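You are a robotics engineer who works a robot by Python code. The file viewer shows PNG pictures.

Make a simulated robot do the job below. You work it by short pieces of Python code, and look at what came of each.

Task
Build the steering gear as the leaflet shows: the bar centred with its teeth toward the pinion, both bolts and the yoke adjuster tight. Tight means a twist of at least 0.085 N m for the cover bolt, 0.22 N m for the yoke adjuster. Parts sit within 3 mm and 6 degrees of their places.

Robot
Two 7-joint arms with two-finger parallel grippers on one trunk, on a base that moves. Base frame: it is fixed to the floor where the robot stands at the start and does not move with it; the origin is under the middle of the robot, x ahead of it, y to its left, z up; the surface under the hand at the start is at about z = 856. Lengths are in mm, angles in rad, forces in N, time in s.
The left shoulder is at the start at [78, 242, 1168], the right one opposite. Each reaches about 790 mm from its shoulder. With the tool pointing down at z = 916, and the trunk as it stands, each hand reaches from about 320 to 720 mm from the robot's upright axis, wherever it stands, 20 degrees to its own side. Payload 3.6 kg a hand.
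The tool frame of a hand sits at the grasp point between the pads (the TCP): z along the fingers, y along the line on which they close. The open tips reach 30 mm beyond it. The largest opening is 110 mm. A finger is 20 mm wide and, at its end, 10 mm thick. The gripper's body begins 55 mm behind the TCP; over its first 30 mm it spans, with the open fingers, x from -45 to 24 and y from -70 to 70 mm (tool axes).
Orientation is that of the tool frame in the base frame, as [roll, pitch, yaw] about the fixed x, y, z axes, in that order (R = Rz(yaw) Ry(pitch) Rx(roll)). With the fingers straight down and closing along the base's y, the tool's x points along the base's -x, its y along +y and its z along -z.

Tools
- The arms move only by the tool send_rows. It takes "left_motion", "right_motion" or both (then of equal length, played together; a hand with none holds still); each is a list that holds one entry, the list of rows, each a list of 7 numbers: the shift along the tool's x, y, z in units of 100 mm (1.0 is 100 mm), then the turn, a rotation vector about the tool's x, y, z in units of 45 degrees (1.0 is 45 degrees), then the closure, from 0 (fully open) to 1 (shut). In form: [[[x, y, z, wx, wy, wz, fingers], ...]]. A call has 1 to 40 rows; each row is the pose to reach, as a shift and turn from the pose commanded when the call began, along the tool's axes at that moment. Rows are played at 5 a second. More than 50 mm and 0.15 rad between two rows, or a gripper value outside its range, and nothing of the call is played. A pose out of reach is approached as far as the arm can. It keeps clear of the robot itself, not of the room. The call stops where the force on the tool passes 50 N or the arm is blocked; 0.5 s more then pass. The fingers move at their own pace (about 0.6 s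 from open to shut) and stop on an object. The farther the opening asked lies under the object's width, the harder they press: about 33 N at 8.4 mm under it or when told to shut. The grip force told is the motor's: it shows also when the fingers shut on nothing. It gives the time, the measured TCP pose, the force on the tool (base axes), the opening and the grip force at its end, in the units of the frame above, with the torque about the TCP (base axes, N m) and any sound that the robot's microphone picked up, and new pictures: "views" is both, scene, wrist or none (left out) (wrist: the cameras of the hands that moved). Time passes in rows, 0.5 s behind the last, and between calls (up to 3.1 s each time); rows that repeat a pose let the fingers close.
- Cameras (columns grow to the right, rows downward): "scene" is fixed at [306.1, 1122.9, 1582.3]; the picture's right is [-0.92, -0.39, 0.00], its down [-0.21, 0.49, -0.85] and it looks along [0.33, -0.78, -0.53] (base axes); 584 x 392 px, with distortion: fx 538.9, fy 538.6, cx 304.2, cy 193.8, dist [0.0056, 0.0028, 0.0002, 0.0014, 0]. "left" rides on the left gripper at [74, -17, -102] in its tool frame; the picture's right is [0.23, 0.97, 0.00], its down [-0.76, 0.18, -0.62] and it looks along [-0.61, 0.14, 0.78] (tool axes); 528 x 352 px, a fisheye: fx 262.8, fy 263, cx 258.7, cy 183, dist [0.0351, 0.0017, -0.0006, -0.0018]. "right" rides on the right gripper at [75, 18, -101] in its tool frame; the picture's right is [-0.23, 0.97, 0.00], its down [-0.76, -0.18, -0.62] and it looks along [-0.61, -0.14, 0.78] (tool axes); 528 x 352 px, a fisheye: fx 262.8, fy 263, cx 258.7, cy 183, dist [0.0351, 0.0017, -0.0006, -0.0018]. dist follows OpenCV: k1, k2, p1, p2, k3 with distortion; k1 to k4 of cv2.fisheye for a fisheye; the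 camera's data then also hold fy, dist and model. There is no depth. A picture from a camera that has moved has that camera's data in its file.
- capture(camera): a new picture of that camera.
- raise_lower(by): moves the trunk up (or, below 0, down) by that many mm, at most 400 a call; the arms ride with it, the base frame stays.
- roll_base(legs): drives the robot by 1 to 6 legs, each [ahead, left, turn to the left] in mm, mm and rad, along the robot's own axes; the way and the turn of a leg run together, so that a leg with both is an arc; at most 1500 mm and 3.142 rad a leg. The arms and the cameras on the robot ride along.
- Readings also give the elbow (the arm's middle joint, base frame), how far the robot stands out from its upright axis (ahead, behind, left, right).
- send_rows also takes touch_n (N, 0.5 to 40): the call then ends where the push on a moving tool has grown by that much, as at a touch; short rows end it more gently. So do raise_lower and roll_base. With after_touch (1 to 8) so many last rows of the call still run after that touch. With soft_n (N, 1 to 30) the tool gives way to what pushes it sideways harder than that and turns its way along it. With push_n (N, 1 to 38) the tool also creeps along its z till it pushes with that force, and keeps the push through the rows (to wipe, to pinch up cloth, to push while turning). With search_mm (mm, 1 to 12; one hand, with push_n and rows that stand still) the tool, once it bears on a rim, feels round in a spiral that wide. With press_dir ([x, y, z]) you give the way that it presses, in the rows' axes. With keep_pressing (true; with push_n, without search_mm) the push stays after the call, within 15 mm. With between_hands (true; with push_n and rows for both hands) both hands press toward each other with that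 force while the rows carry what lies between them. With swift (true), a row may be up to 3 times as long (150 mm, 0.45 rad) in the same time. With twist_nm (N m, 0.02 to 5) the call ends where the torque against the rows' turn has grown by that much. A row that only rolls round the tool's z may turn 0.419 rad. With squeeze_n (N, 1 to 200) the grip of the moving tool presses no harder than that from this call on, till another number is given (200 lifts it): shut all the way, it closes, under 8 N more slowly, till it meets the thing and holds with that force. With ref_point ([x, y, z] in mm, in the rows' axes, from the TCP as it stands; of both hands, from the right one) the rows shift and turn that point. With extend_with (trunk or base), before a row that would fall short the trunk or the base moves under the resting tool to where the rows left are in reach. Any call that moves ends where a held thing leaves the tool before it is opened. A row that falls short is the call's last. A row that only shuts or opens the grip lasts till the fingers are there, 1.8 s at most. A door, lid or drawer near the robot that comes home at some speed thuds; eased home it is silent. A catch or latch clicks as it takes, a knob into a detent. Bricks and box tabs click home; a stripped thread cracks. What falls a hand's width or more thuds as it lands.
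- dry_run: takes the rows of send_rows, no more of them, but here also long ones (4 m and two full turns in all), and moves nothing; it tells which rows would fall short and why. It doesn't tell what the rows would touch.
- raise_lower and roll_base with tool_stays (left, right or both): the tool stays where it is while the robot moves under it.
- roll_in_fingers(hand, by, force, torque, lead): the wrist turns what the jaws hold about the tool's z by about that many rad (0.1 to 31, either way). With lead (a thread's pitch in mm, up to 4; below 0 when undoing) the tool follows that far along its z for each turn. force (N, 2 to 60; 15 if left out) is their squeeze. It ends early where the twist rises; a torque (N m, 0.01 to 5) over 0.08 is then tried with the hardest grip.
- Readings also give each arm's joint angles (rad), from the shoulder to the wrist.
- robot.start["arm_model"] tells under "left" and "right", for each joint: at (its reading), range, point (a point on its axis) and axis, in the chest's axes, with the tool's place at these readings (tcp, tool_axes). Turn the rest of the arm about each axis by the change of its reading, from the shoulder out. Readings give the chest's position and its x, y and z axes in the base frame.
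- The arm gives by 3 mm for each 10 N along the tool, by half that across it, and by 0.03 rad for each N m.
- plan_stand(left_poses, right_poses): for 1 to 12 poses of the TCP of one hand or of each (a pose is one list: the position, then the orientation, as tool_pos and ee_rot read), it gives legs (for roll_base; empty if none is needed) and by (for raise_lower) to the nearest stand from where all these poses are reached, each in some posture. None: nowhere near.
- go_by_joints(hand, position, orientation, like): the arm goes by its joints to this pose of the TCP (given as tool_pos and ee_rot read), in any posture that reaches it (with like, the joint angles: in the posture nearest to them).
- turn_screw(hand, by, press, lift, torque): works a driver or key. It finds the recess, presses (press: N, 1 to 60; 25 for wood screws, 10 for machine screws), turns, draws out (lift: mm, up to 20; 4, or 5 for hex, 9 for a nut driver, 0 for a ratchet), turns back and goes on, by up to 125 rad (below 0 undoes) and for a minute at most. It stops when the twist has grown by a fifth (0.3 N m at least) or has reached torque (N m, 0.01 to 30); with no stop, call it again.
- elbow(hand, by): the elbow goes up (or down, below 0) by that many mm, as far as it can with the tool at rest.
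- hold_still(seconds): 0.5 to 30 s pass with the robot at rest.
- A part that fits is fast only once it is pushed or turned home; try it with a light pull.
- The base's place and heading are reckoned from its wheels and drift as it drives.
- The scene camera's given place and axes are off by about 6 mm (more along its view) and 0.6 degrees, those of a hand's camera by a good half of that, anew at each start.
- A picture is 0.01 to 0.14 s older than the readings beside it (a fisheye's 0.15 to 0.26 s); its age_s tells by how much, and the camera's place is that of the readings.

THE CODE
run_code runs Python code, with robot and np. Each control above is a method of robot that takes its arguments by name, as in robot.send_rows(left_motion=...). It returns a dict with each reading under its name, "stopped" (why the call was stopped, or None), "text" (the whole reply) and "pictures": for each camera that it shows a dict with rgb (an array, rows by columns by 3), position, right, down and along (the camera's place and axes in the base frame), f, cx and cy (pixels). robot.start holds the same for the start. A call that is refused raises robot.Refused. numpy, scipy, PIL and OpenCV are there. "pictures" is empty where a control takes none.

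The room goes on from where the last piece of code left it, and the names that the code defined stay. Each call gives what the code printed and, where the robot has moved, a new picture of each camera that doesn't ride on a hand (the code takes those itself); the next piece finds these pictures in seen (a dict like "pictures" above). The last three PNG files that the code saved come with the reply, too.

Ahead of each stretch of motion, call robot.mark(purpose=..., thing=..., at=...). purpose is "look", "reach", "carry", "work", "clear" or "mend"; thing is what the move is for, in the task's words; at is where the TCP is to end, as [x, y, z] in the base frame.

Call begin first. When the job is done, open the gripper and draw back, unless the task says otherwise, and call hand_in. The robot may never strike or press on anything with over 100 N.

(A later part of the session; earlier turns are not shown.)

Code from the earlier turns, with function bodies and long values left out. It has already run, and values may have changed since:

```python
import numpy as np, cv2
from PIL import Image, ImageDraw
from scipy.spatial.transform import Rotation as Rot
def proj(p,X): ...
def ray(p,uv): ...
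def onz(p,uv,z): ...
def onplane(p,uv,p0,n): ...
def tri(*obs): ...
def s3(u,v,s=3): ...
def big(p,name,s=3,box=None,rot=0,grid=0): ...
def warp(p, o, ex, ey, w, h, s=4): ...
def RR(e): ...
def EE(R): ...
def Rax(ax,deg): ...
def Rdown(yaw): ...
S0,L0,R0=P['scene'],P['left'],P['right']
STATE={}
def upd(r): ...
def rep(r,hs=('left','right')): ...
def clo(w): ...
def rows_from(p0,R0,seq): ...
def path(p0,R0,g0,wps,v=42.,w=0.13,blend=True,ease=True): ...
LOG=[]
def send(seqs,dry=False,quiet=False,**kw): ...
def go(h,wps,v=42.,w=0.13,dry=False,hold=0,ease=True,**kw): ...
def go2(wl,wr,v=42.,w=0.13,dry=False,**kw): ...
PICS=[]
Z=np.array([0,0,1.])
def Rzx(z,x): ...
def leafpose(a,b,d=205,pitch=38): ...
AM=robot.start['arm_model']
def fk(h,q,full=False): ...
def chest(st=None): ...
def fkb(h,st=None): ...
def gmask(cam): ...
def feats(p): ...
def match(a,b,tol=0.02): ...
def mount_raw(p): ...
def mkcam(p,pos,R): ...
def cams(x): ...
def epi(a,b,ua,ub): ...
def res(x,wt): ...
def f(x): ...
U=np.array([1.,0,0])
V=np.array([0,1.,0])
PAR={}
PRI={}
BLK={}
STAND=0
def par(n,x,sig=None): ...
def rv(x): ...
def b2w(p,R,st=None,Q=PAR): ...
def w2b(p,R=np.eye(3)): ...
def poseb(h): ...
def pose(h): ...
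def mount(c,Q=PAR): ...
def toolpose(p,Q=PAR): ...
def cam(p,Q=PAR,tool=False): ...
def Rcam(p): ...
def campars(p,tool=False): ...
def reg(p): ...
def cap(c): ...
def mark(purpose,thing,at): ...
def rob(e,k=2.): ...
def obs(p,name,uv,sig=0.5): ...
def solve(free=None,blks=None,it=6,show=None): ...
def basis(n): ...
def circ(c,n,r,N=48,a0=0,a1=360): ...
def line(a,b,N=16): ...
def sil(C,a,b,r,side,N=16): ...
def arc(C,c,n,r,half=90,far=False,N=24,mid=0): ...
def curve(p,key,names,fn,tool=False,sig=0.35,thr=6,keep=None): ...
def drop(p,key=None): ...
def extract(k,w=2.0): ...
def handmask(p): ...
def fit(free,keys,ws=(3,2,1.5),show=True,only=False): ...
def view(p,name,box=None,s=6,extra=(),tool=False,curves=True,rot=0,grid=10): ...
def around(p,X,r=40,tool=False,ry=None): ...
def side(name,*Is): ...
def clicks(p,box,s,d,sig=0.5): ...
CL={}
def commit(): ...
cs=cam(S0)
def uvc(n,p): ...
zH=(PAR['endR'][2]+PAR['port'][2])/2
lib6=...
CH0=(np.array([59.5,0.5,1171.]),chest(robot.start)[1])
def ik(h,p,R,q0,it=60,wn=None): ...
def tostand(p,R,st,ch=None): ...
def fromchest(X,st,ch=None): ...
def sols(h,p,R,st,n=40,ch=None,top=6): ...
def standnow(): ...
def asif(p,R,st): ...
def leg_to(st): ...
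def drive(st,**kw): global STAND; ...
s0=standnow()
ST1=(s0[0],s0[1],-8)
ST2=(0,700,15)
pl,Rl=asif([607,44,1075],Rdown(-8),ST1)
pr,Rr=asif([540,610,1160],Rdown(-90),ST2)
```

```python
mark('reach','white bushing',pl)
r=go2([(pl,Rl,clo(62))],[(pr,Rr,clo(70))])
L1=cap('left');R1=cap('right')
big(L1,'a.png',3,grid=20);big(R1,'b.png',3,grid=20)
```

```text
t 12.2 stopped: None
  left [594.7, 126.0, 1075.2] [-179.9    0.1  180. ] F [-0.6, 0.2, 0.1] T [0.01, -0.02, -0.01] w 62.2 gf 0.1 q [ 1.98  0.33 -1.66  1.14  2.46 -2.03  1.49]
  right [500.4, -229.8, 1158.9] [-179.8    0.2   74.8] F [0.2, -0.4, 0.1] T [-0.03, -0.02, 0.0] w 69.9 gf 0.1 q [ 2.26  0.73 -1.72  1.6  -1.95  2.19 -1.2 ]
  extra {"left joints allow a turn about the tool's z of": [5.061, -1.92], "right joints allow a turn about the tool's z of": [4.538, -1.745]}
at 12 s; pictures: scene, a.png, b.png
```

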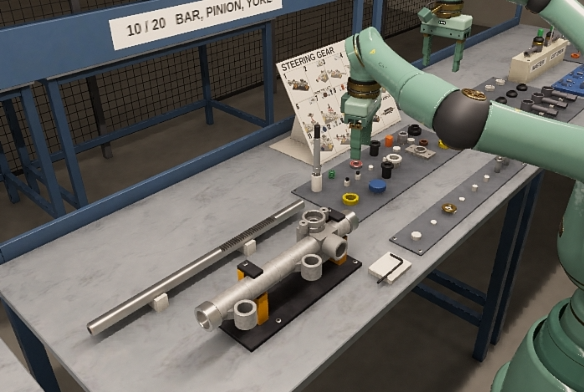

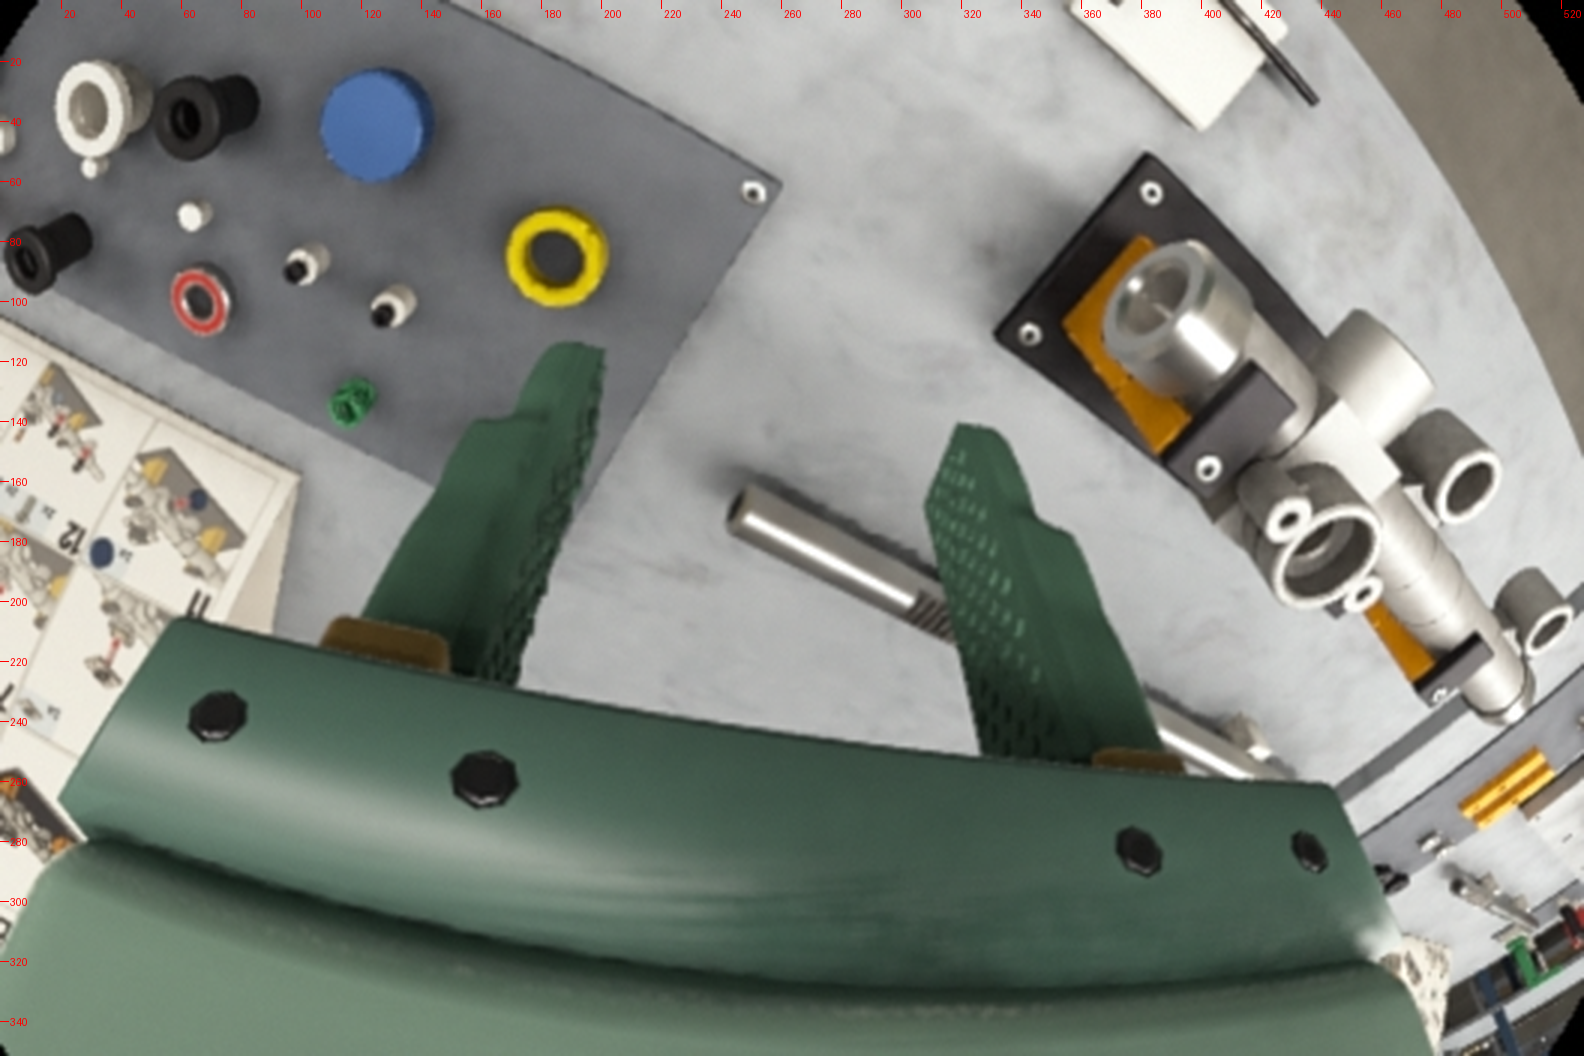

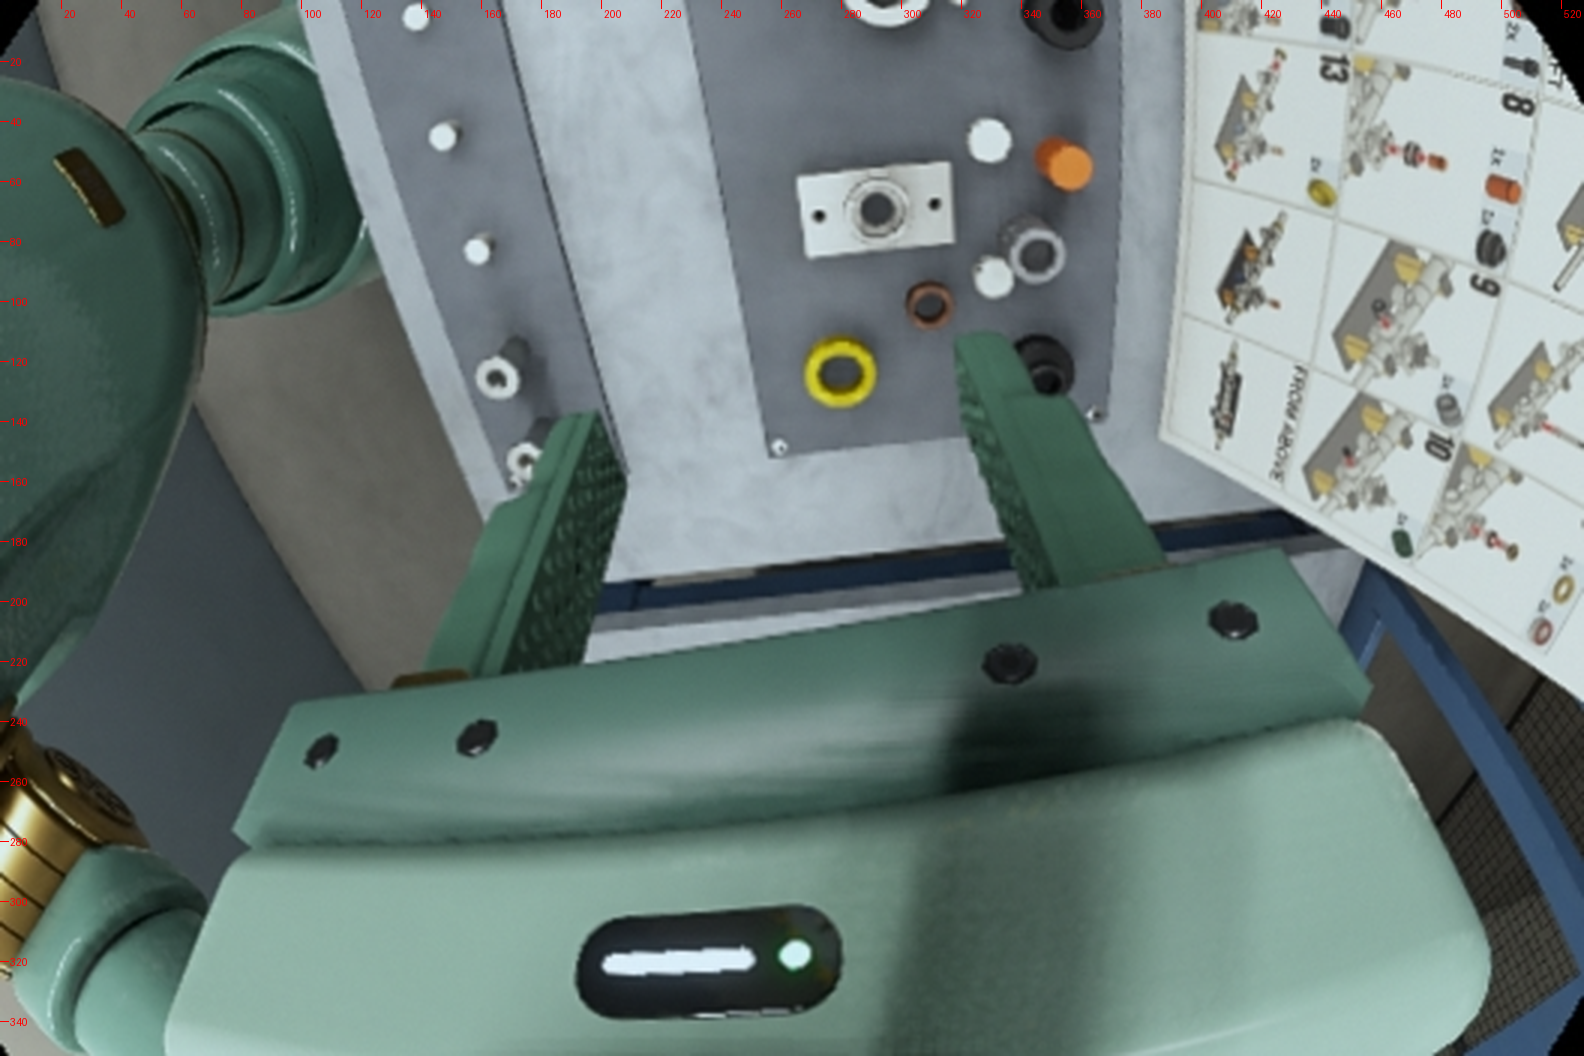

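```python
clicks(L1,(0,0),3,dict(bush=(89,108),b1=(187,118),b2=(28,260),blue=(371,131),pegC=(190,216),bear=(199,302),bolt2=(295,271),bolt1=(382,315),yel1=(555,260),t1sNL=(753,192),t1cNL=(784,184),psNR=(1151,192),psFR=(1029,333),csR=(1208,468),holeR=(1289,519),holeL=(1362,595),tower=(1327,554),eye1=(1469,486),eye2=(1549,631),keyL=(1317,103),kbFL=(1201,130),endR=(1155,297)),0.7)
clicks(R1,(0,0),3,dict(cvN=(819,216),cvF=(935,204),cvC=(876,210),pegA=(989,141),pegB=(993,279),orange=(1070,168),yoke=(1036,255),seal=(930,307),yel2=(840,374),t1sNR=(780,447),t1sFR=(1095,413),t2c=(415,17),b2=(1066,14)),0.7)
clicks(R0,(110,45),6,dict(t1sNR=(54,70),t1sFR=(123,614)))
commit();solve()
RAD=dict(bush=[21,12],b1=[17],b2=[17],blue=[22],yel1=[20,12],yel2=[20,12],pegA=[11],pegB=[11],t2a=[12],gold=[17],orange=[11],yoke=[14,9],tower=[22,17.5],eye1=[18,12],eye2=[18,12],bear=[16],seal=[13])
for n,r in RAD.items(): par('r'+n,r,3)
def topc(p,n,i=0,**kw):
    curve(p,n+'%d'%i,[n,'r'+n],lambda Q,C:circ(Q[n][:3],Z,Q['r'+n][i],40),**kw)
def tiles(items,name,r=30,s=6,ncol=5):
    Is=[]
    for it in items:
        p,n=it[:2];X=PAR[n][:3] if isinstance(n,str) else n
        I=view(p,'tmp.jpg',around(p,X,r),s,grid=0);ImageDraw.Draw(I).text((4,4),'%d %s'%(p['id'],n),fill=(255,255,0));Is.append(I)
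    w=Is[0].width;O=Image.new('RGB',(w*ncol,w*int(np.ceil(len(Is)/ncol))))
    for i,I in enumerate(Is): O.paste(I,(i%ncol*w,i//ncol*w))
    O.save(name)
IT=[]
for p,ns in((L0,'bush t2a gold yel1 tower pegA'),(L1,'bush blue yel1 tower eye1 eye2'),(R0,'bush blue yel2 pegA pegB t2a orange yoke'),(R1,'pegA pegB orange yoke yel2'),(S0,'bush blue yel1 tower eye1 eye2 t2a')):
    for n in ns.split():
        IT.append((p,n))
        for i in range(len(RAD[n])): topc(p,n,i)
fit(None,lambda k:True,(2,1.5,1.2))
tiles(IT,'a.png',22,5,8)
```

```text
cost 454 n 2440 last step 0.04
  b1 [586.05 105.85 889.98] +- [0.87 0.73 1.63]
  b2 [686.73  26.55 889.62] +- [1.07 0.74 1.83]
  bear [681.94 116.33 863.11] +- [1.24 0.9  1.92]
  blue [563.85 177.94 872.73] +- [0.47 0.43 1.17]
  bolt1 [635.56 211.46 874.29] +- [1.07 0.79 1.74]
  bolt2 [636.01 166.76 874.41] +- [1.05 0.8  1.76]
  bush [607.1   44.86 880.65] +- [0.53 0.4  1.34]
  csR [478.35 468.74 975.65] +- [0.84 1.39 1.69]
  cvC [592.76 -68.78 867.81] +- [0.95 0.97 2.14]
  cvF [624.14 -69.98 861.05] +- [1.08 1.01 2.22]
  cvN [564.41 -70.67 860.49] +- [0.86 0.95 2.09]
  dust [ 681.1  -174.35  876.26] +- [2.07 2.19 3.25]
  endR [452.37 433.12 940.67] +- [0.78 1.16 1.75]
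  eye1 [407.56 598.81 961.36] +- [0.81 1.   1.09]
  eye2 [405.   762.84 962.76] +- [1.16 1.47 1.4 ]
  gold [379.35 137.96 863.26] +- [0.8  0.97 2.41]
  holeL [469.74 554.59 993.19] +- [0.85 1.09 1.24]
  holeR [470.39 494.24 992.79] +- [0.73 0.94 1.18]
  kbFL [386.51 448.08 861.75] +- [0.8  0.92 1.4 ]
  kbFR [387.47 373.74 862.48] +- [0.81 0.87 1.48]
  kbNL [328.43 447.92 861.08] +- [0.85 0.98 1.46]
  kbNR [328.9  373.05 860.03] +- [0.78 0.87 1.48]
  keyL [341.17 476.04 867.86] +- [0.84 0.95 1.35]
  keyS [376.25 384.24 866.46] +- [0.8  0.87 1.45]
  mleft [ 0.25 -2.4  10.57 -9.82 -0.03  5.78 -2.23] +- [0.41 0.46 0.95 2.02 2.23 1.47 1.98]
  mright [ 0.99  5.73 -4.23 -2.11 -1.61 -0.36 -3.32] +- [0.33 0.45 1.01 1.57 1.3  1.01 1.68]
  mscene [-5.23 -6.39 -7.32 -6.14  8.56 11.43 -0.88] +- [2.56 2.78 4.43 2.37 2.01 2.9  2.84]
  orange [691.41 -50.31 879.95] +- [1.01 0.63 2.07]
  pcNR [408.06 438.71 855.91] +- [0.9  1.03 1.55]
  pegA [654.6  -38.48 861.68] +- [0.77 0.54 1.81]
  pegB [ 656.   -114.51  860.36] +- [0.93 0.9  2.22]
  pegC [642.42 101.26 862.05] +- [1.1  0.81 1.82]
  port [399.3  523.38 946.5 ] +- [0.98 1.08 1.44]
  psFR [499.39 449.83 861.09] +- [1.07 1.53 2.43]
  psNR [419.69 448.8  861.31] +- [0.8  0.92 1.4 ]
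  rblue [21.43] +- [0.11]
  rbush [21.19 12.56] +- [0.12 0.15]
  reye1 [18.4  12.86] +- [0.21 0.2 ]
  reye2 [18.65 12.63] +- [0.21 0.23]
  rgold [16.69] +- [0.21]
  rorange [11.2] +- [0.19]
  rpegA [11.07] +- [0.18]
  rpegB [10.94] +- [0.23]
  rt2a [10.86] +- [0.17]
  rtower [21.79 17.71] +- [0.18 0.14]
  ryel1 [19.99 12.62] +- [0.12 0.14]
  ryel2 [20.02 12.8 ] +- [0.17 0.19]
  ryoke [14.75  9.52] +- [0.19 0.21]
  seal [ 619.18 -126.98  862.64] +- [1.18 1.4  2.73]
  spring [691.35 207.86 872.29] +- [1.33 1.05 1.89]
  t1cNL [508.89 330.04 852.93] +- [0.94 0.89 2.18]
  t1sFR [ 726.09 -213.79  846.1 ] +- [4.06 4.17 7.3 ]
  t1sNL [517.34 321.16 855.47] +- [0.97 0.86 2.2 ]
  t1sNR [ 525.15 -213.53  850.93] +- [1.1  3.15 5.49]
  t2a [376.76 283.82 864.05] +- [0.51 0.55 1.11]
  t2b [377.71 208.59 859.97] +- [1.   1.09 2.21]
  t2c [379.98  73.34 858.07] +- [0.73 0.93 1.65]
  t2cFL [417.8  329.38 853.36] +- [0.8  0.83 1.5 ]
  t2sFL [410.14 319.84 856.48] +- [0.79 0.81 1.5 ]
  t2sNL [342.43 318.48 857.42] +- [0.8  0.97 2.25]
  tip [ 9.59 55.28 30.18] +- [0.14 0.25 0.49]
  tower [469.92 524.48 992.44] +- [0.6  0.75 1.01]
  yel1 [579.43 267.51 867.81] +- [0.58 0.48 1.2 ]
  yel2 [ 566.46 -162.04  865.11] +- [0.54 0.97 2.01]
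  yoke [673.85 -95.75 881.52] +- [0.92 0.76 2.04]
at 12 s; pictures: a.png
```

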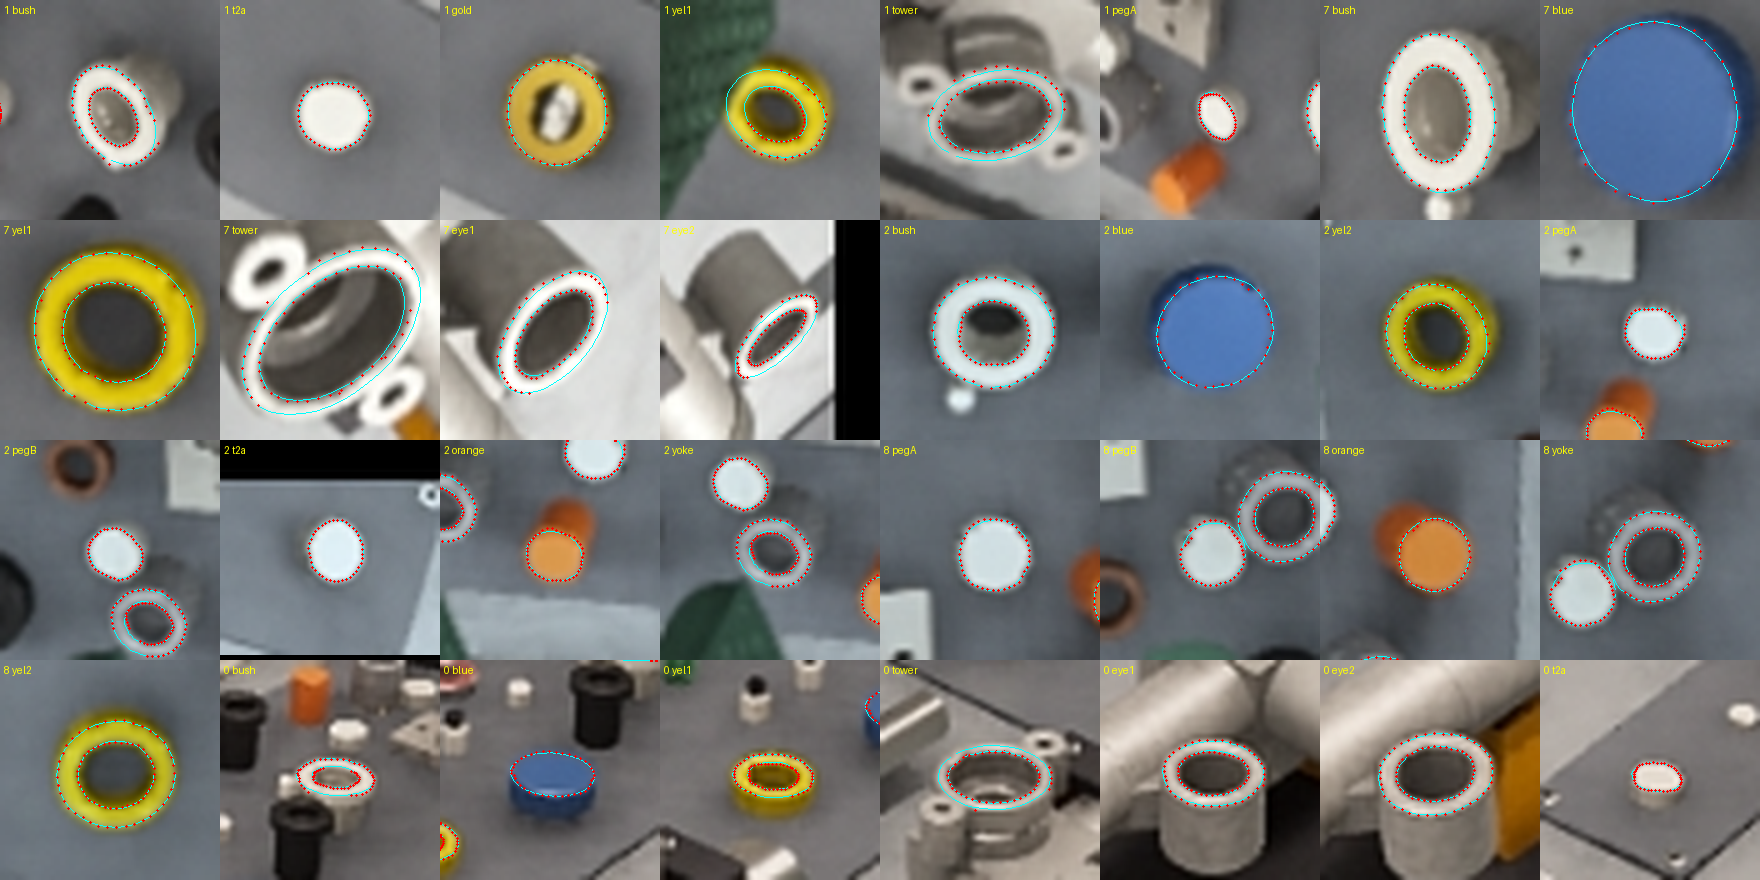

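```python
mark('reach','white bushing',[607,45,1075])
r=drive(ST1)
L2=cap('left');R2=cap('right')
ex=[circ(PAR[n][:3],Z,PAR['r'+n][0]) for n in('bush','blue','yel1','pegA','pegB','orange','yoke','yel2')]
view(L2,'a.png',s=3,extra=ex);view(R2,'b.png',s=3)
```

```text
t 14.1 stopped: None
  left [584.8, -168.9, 1074.6] [-179.9    0.1  152. ] F [0.0, 0.3, 0.2] T [0.0, -0.02, 0.0] w 62.2 gf 0.1 q [ 1.98  0.33 -1.66  1.14  2.46 -2.03  1.49]
  right [333.8, -436.8, 1160.0] [-179.8    0.2   46.7] F [0.9, 0.6, -0.3] T [-0.02, -0.02, 0.06] w 69.9 gf 0.0 q [ 2.25  0.73 -1.72  1.6  -1.95  2.19 -1.2 ]
stand [ 2.87  1.73 -7.37]
at 14 s; pictures: scene, a.png, b.png
```

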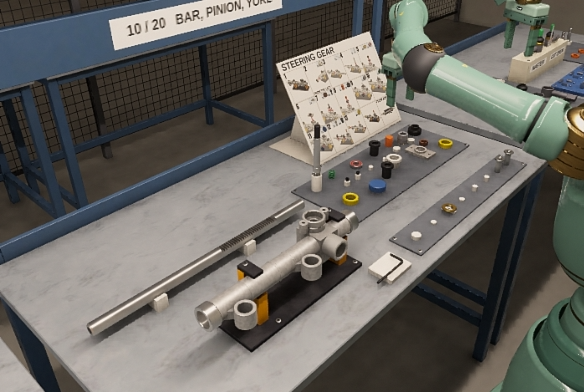

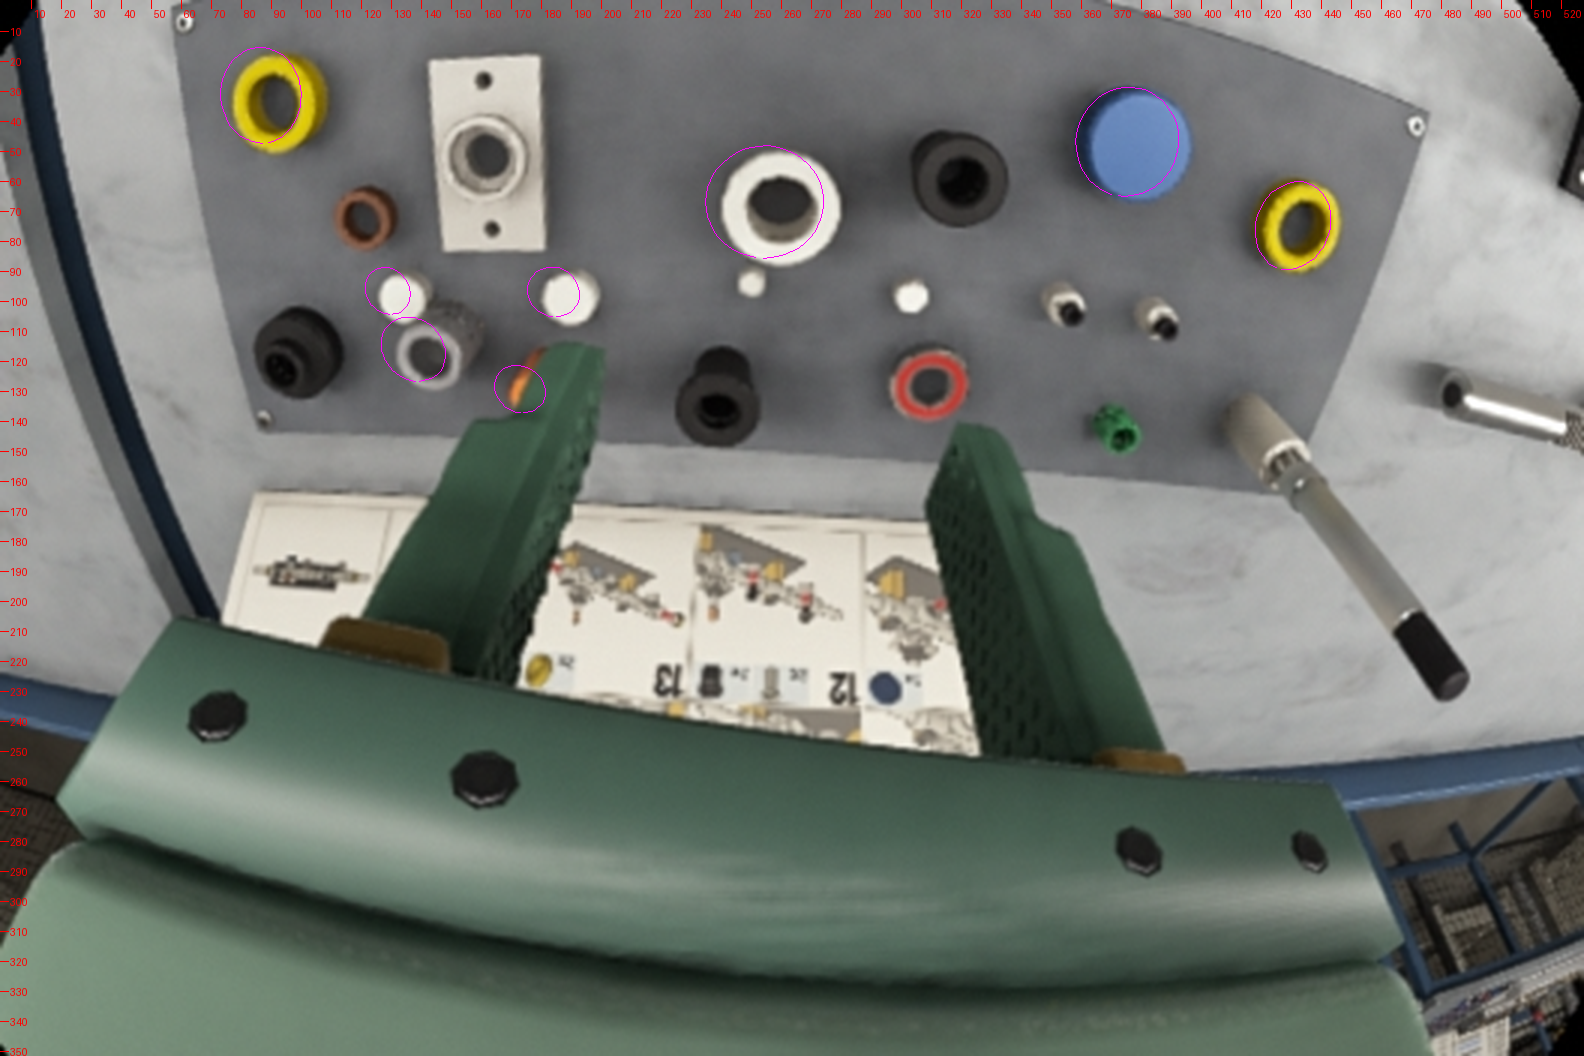

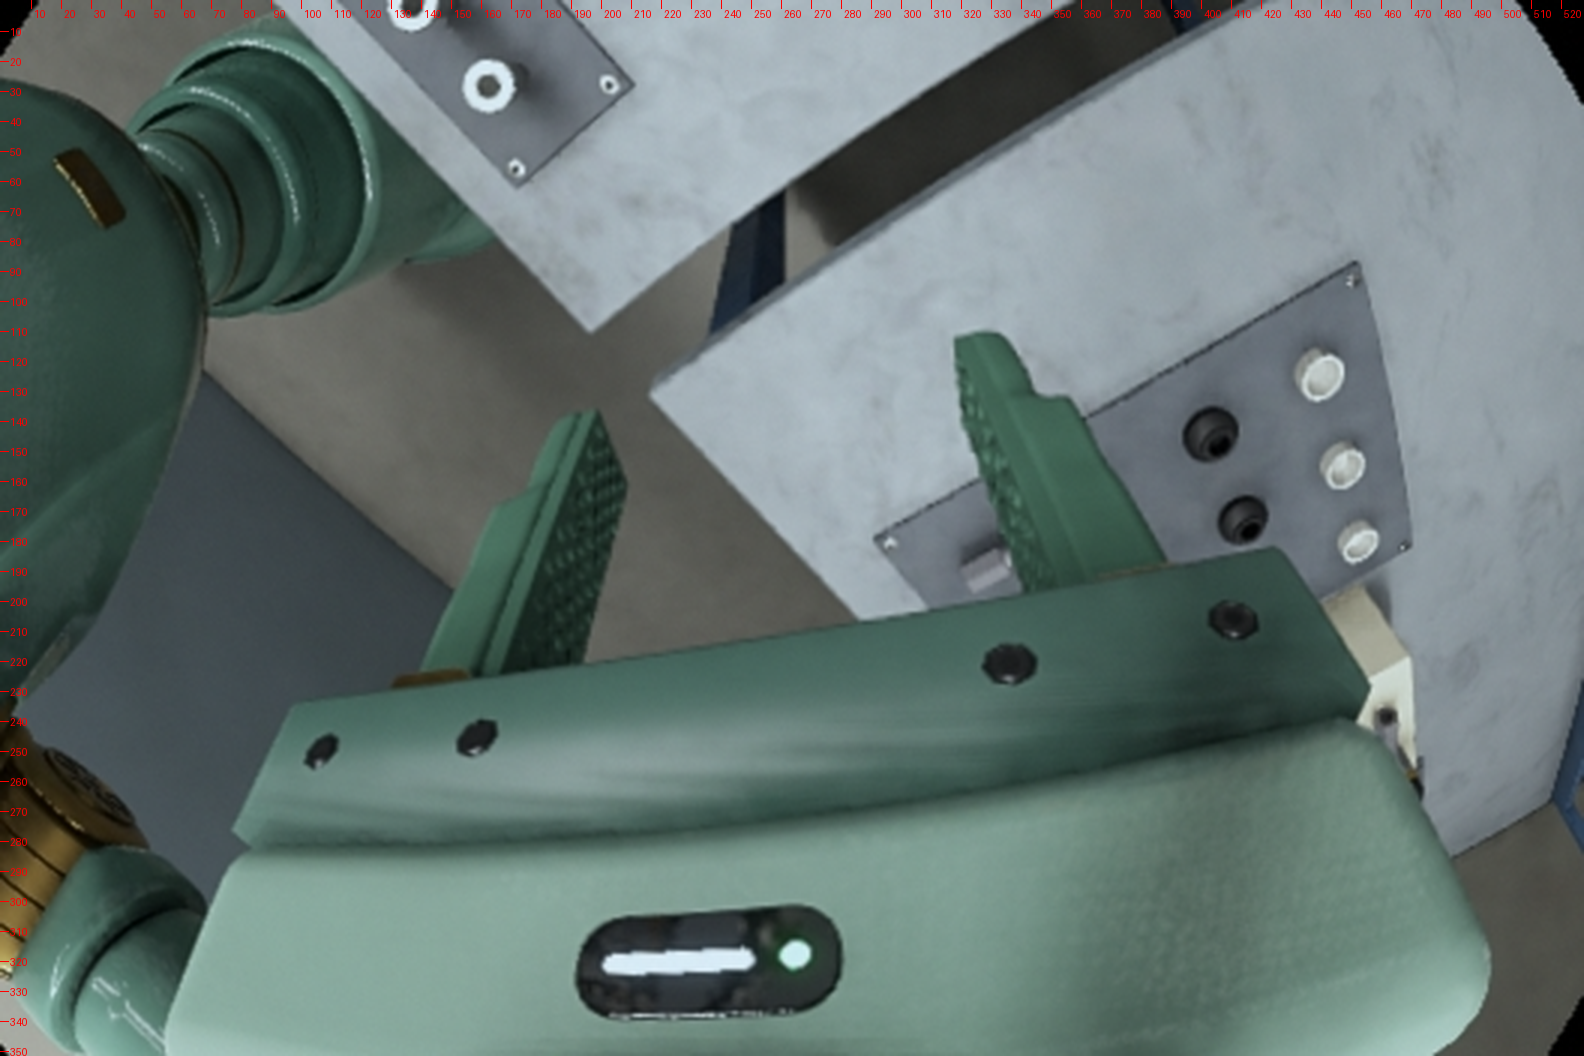

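```python
clicks(L2,(0,0),3,dict(bush=(781,207),b1=(962,180),b2=(718,407),blue=(1140,146),pegC=(911,297),bear=(930,387),bolt2=(1072,313),bolt1=(1164,328),yel1=(1302,227),t1sNL=(1416,126),t1cNL=(1430,113),yel2=(275,104),t1sNR=(183,22),t1sFR=(264,420),cvN=(483,80),cvF=(492,229),cvC=(485,157),pegA=(568,298),pegB=(402,297),seal=(362,219),yoke=(427,357),dust=(281,368),spring=(1122,436)),0.7)
commit();solve(['d1'],show=True)
IT=[]
for n in 'bush blue yel1 yel2 pegA yoke'.split():
    IT.append((L2,n))
    for i in range(len(RAD[n])): topc(L2,n,i)
# bench-level things share one height
par('zt',[856.5],3)
for n in 't1sNL t1sNR t1sFR t2sFL t2sNL'.split(): BLK['lev',n]=([n,'zt'],lambda Q,n=n:(Q[n][2:]-Q['zt'])/0.5)
fit(None,lambda k:k[0]==L2['id'],(2,1.5,1.2),show=['d1','mleft','mright','mscene','bush','rbush','zt','tower'])
tiles(IT,'a.png',26,5,6)
b=PAR['bush']
mark('reach','white bushing',b+[0,0,55])
r=go('left',[(b+[0,0,55],Rdown(-8),clo(58))],hold=1)
L3=cap('left');view(L3,'b.png',around(L3,b,130,ry=100),6,extra=[circ(b,Z,PAR['rbush'][0]),circ(b,Z,PAR['rbush'][1])])
```

```text
cost 20 n 46 last step 0.19
  d1 [  0.71  -4.82  -0.01   0.14   0.07 -10.56] +- [0.37 0.27 0.34 0.66 0.69 1.16]
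cost 511 n 2889 last step 0.00
  d1 [  0.81  -5.13   0.14   0.03   0.05 -10.91] +- [0.71 0.56 0.39 0.66 0.69 1.78]
  mleft [ 0.13 -2.28 10.75 -9.02  0.68  5.61 -3.12] +- [0.33 0.43 0.9  1.82 1.7  1.3  1.72]
  mright [ 1.    5.73 -4.27 -2.15 -1.57 -0.55 -3.29] +- [0.32 0.44 0.98 1.51 1.29 0.99 1.65]
  mscene [-5.58 -5.91 -7.74 -5.94  8.83 10.36 -0.97] +- [2.46 2.42 4.28 1.99 1.93 2.75 2.83]
  bush [606.94  44.89 880.87] +- [0.46 0.36 1.13]
  rbush [21.24 12.67] +- [0.09 0.1 ]
  zt [856.2] +- [1.16]
  tower [469.76 524.65 992.3 ] +- [0.57 0.65 0.96]
t 15.4 stopped: None
  left [586.6, -167.2, 933.2] [-180.    -0.1  151.9] F [-0.2, -0.7, -0.2] T [0.01, -0.01, 0.0] w 59.1 gf 0.1 q [ 1.71  0.35 -1.67  1.18  2.14 -1.76  1.38]
  extra {"left joints allow a turn about the tool's z of": [4.538, -2.094]}
at 16 s; pictures: scene, a.png, b.png
```

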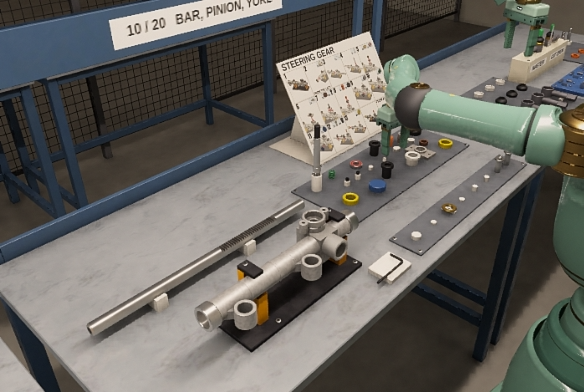

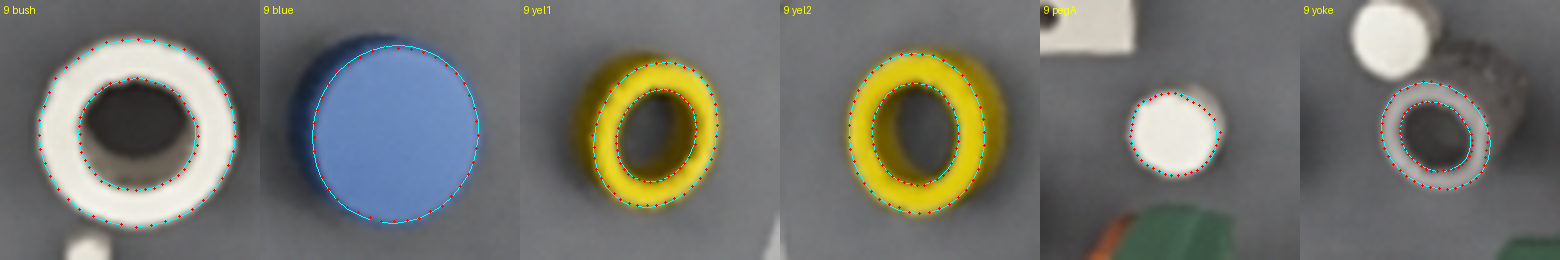

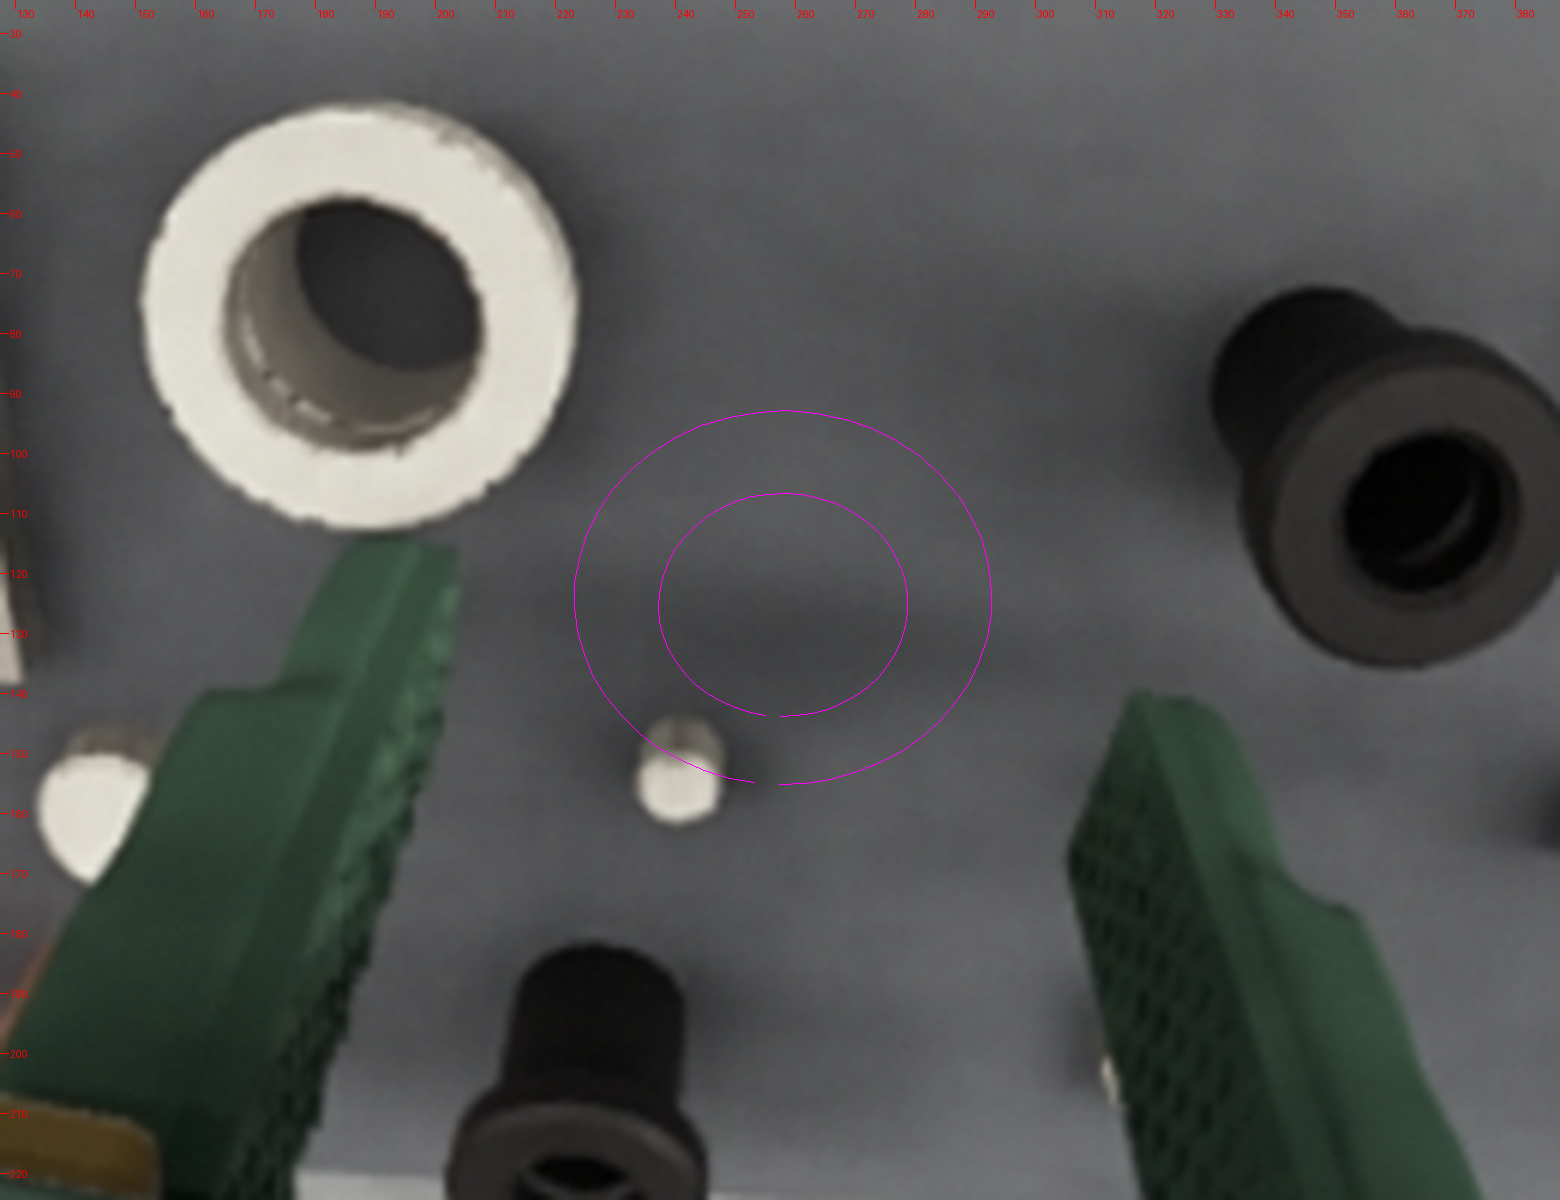

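```python
S1=cap('scene')
c3=cam(L3)
n0=onz(c3,(128+354/6-.5,25+325/6-.5),880.9);print(n0,n0-b,around(L3,b,130,ry=100))
par('bushB',n0);PAR['rbushB']=PAR['rbush'];BLK['same',0]=(['bush','bushB'],lambda Q:(Q['bush'][2:]-Q['bushB'][2:])/0.1)
for p in(L3,S1):
    for i in(0,1): curve(p,'bushB%d'%i,['bushB','rbush'],lambda Q,C,i=i:circ(Q['bushB'],Z,Q['rbush'][i],40))
fit(['bushB'],lambda k:k[1].startswith('bushB'),(4,2,1.5))
ex=[PAR[n][None,:3] for n in 'b1 b2 pegA pegB pegC bear bolt1 bolt2 blue cvN cvF cvC orange yoke seal spring'.split()]
view(L3,'a.png',s=3,extra=ex)
view(S1,'b.png',(285,115,480,230),8,extra=ex)
print(LOG[-1]['chest position'],LOG[-1]['left_elbow'],pose('left')[0])
```

```text
[579.3    2.04 880.9 ] [-27.64 -42.85   0.03] (128, 25, 388, 225)
cost 75 n 135 last step 0.01
  bushB [579.69   1.86 880.81] +- [0.06 0.06 0.1 ]
[54.0, -27.8, 1167.6] [490.3, 101.6, 1154.6] [605.92  44.65 933.33]
at 16 s; pictures: a.png, b.png
```

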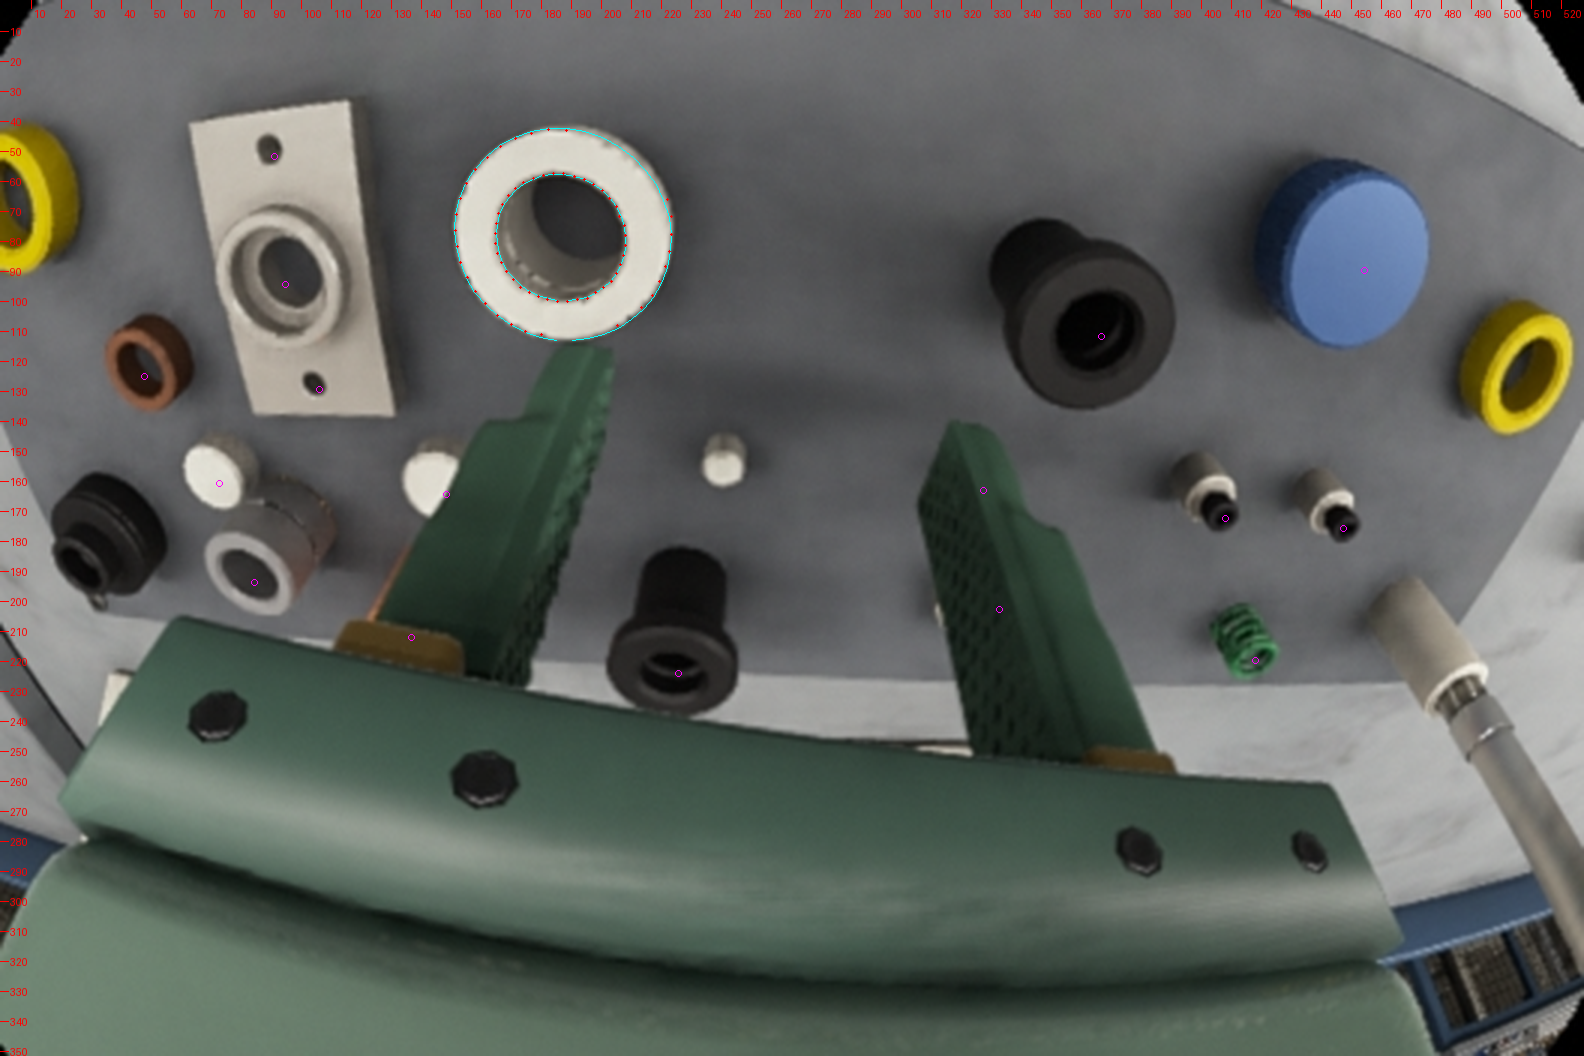

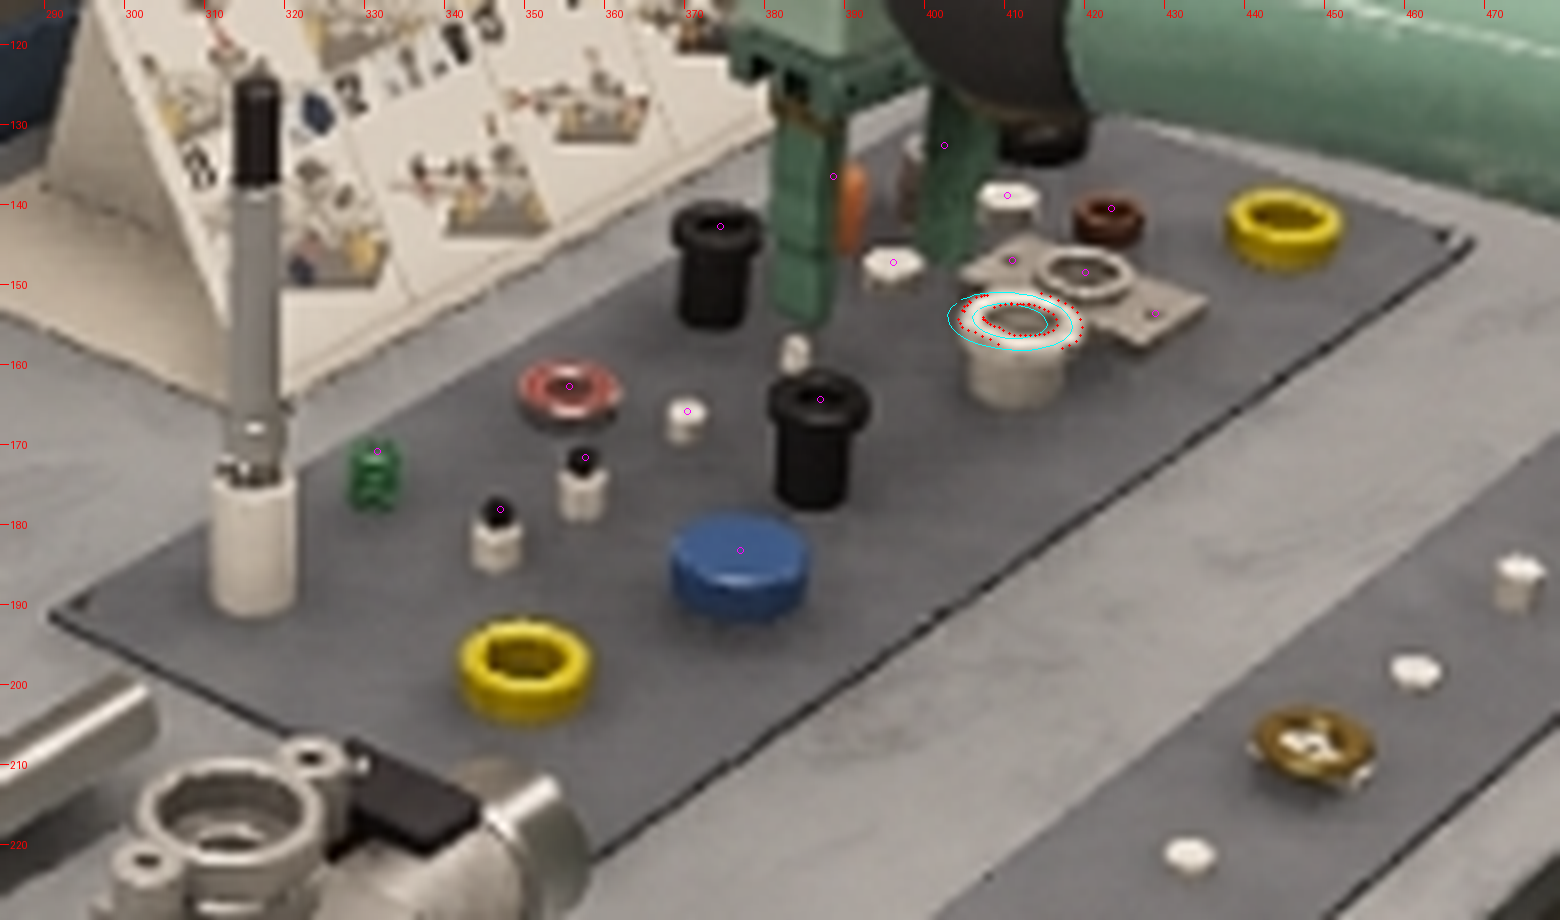

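```python
print([ (l['robot x, y, heading']) for l in LOG[-2:]], r['robot x, y, heading'])
clicks(L3,(0,0),3,dict(cvN=(269,149),cvF=(315,383),bolt2=(1221,513),bolt1=(1341,525),b1=(1096,332),blue=(1361,265),yoke=(248,574)),0.8);commit()
IT=[]
for n in 'blue yel1 yoke pegB'.split():
    for i in range(len(RAD[n])): topc(L3,n,i)
    IT.append((L3,n))
PRI['e%d'%L2['id']][1][:]=[2,2,.3,1.2,1.2,4]
solve(['d1','e%d'%L2['id'],'bushB'])
fit(None,lambda k:k[0] in(L3['id'],S1['id']),(3,2,1.5),show=['d1','e%d'%L2['id'],'e%d'%L3['id'],'mleft','bushB','rbush','zt','tower'])
tiles(IT+[(L3,'bushB')],'a.png',42,4,5)
b=PAR['bushB']
ex=[circ(b-[0,0,d],Z,21.1,a0=0,a1=360) for d in(0,6)]+[circ([b[0],b[1],PAR['zt'][0]-1],Z,16)]
side('b.png',view(S1,'tmp.jpg',around(S1,b-[0,0,10],16),22,extra=ex,curves=False),view(S1,'tmp.jpg',around(S1,b-[0,0,10],16),22,curves=False))
b=PAR['bush']
ex=[circ(b-[0,0,d],Z,21.1,a0=0,a1=360) for d in(0,6)]+[circ([b[0],b[1],PAR['zt'][0]-1],Z,16)]
side('c.png',view(L1,'tmp.jpg',around(L1,b-[0,0,10],24),15,extra=ex,curves=False),view(L1,'tmp.jpg',around(L1,b-[0,0,10],24),15,curves=False))
```

```text
[[1.9, -1.8, -0.003], [3.2, 0.6, -0.488]] [3.2, 0.6, -0.488]
cost 616 n 3252 last step 0.02
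  d1 [ 1.64 -4.54  0.26 -0.    0.04 -7.8 ] +- [0.66 0.58 0.39 0.65 0.69 1.77]
  e9 [-1.48 -0.81 -0.11 -0.43  0.46 -3.31] +- [0.43 0.45 0.24 0.99 1.15 1.37]
  e11 [ 0.02  0.01  0.14  0.74 -0.1   0.28] +- [0.25 0.25 0.22 1.   1.16 1.15]
  mleft [ 0.16 -2.12 10.54 -8.    0.62  5.5  -1.84] +- [0.31 0.43 0.87 1.73 1.57 1.23 1.55]
  bushB [581.65   2.46 880.45] +- [0.43 0.47 1.  ]
  rbush [21.09 12.81] +- [0.07 0.06]
  zt [855.91] +- [1.14]
  tower [469.77 524.67 992.01] +- [0.57 0.63 0.95]
at 16 s; pictures: a.png, b.png, c.png
```

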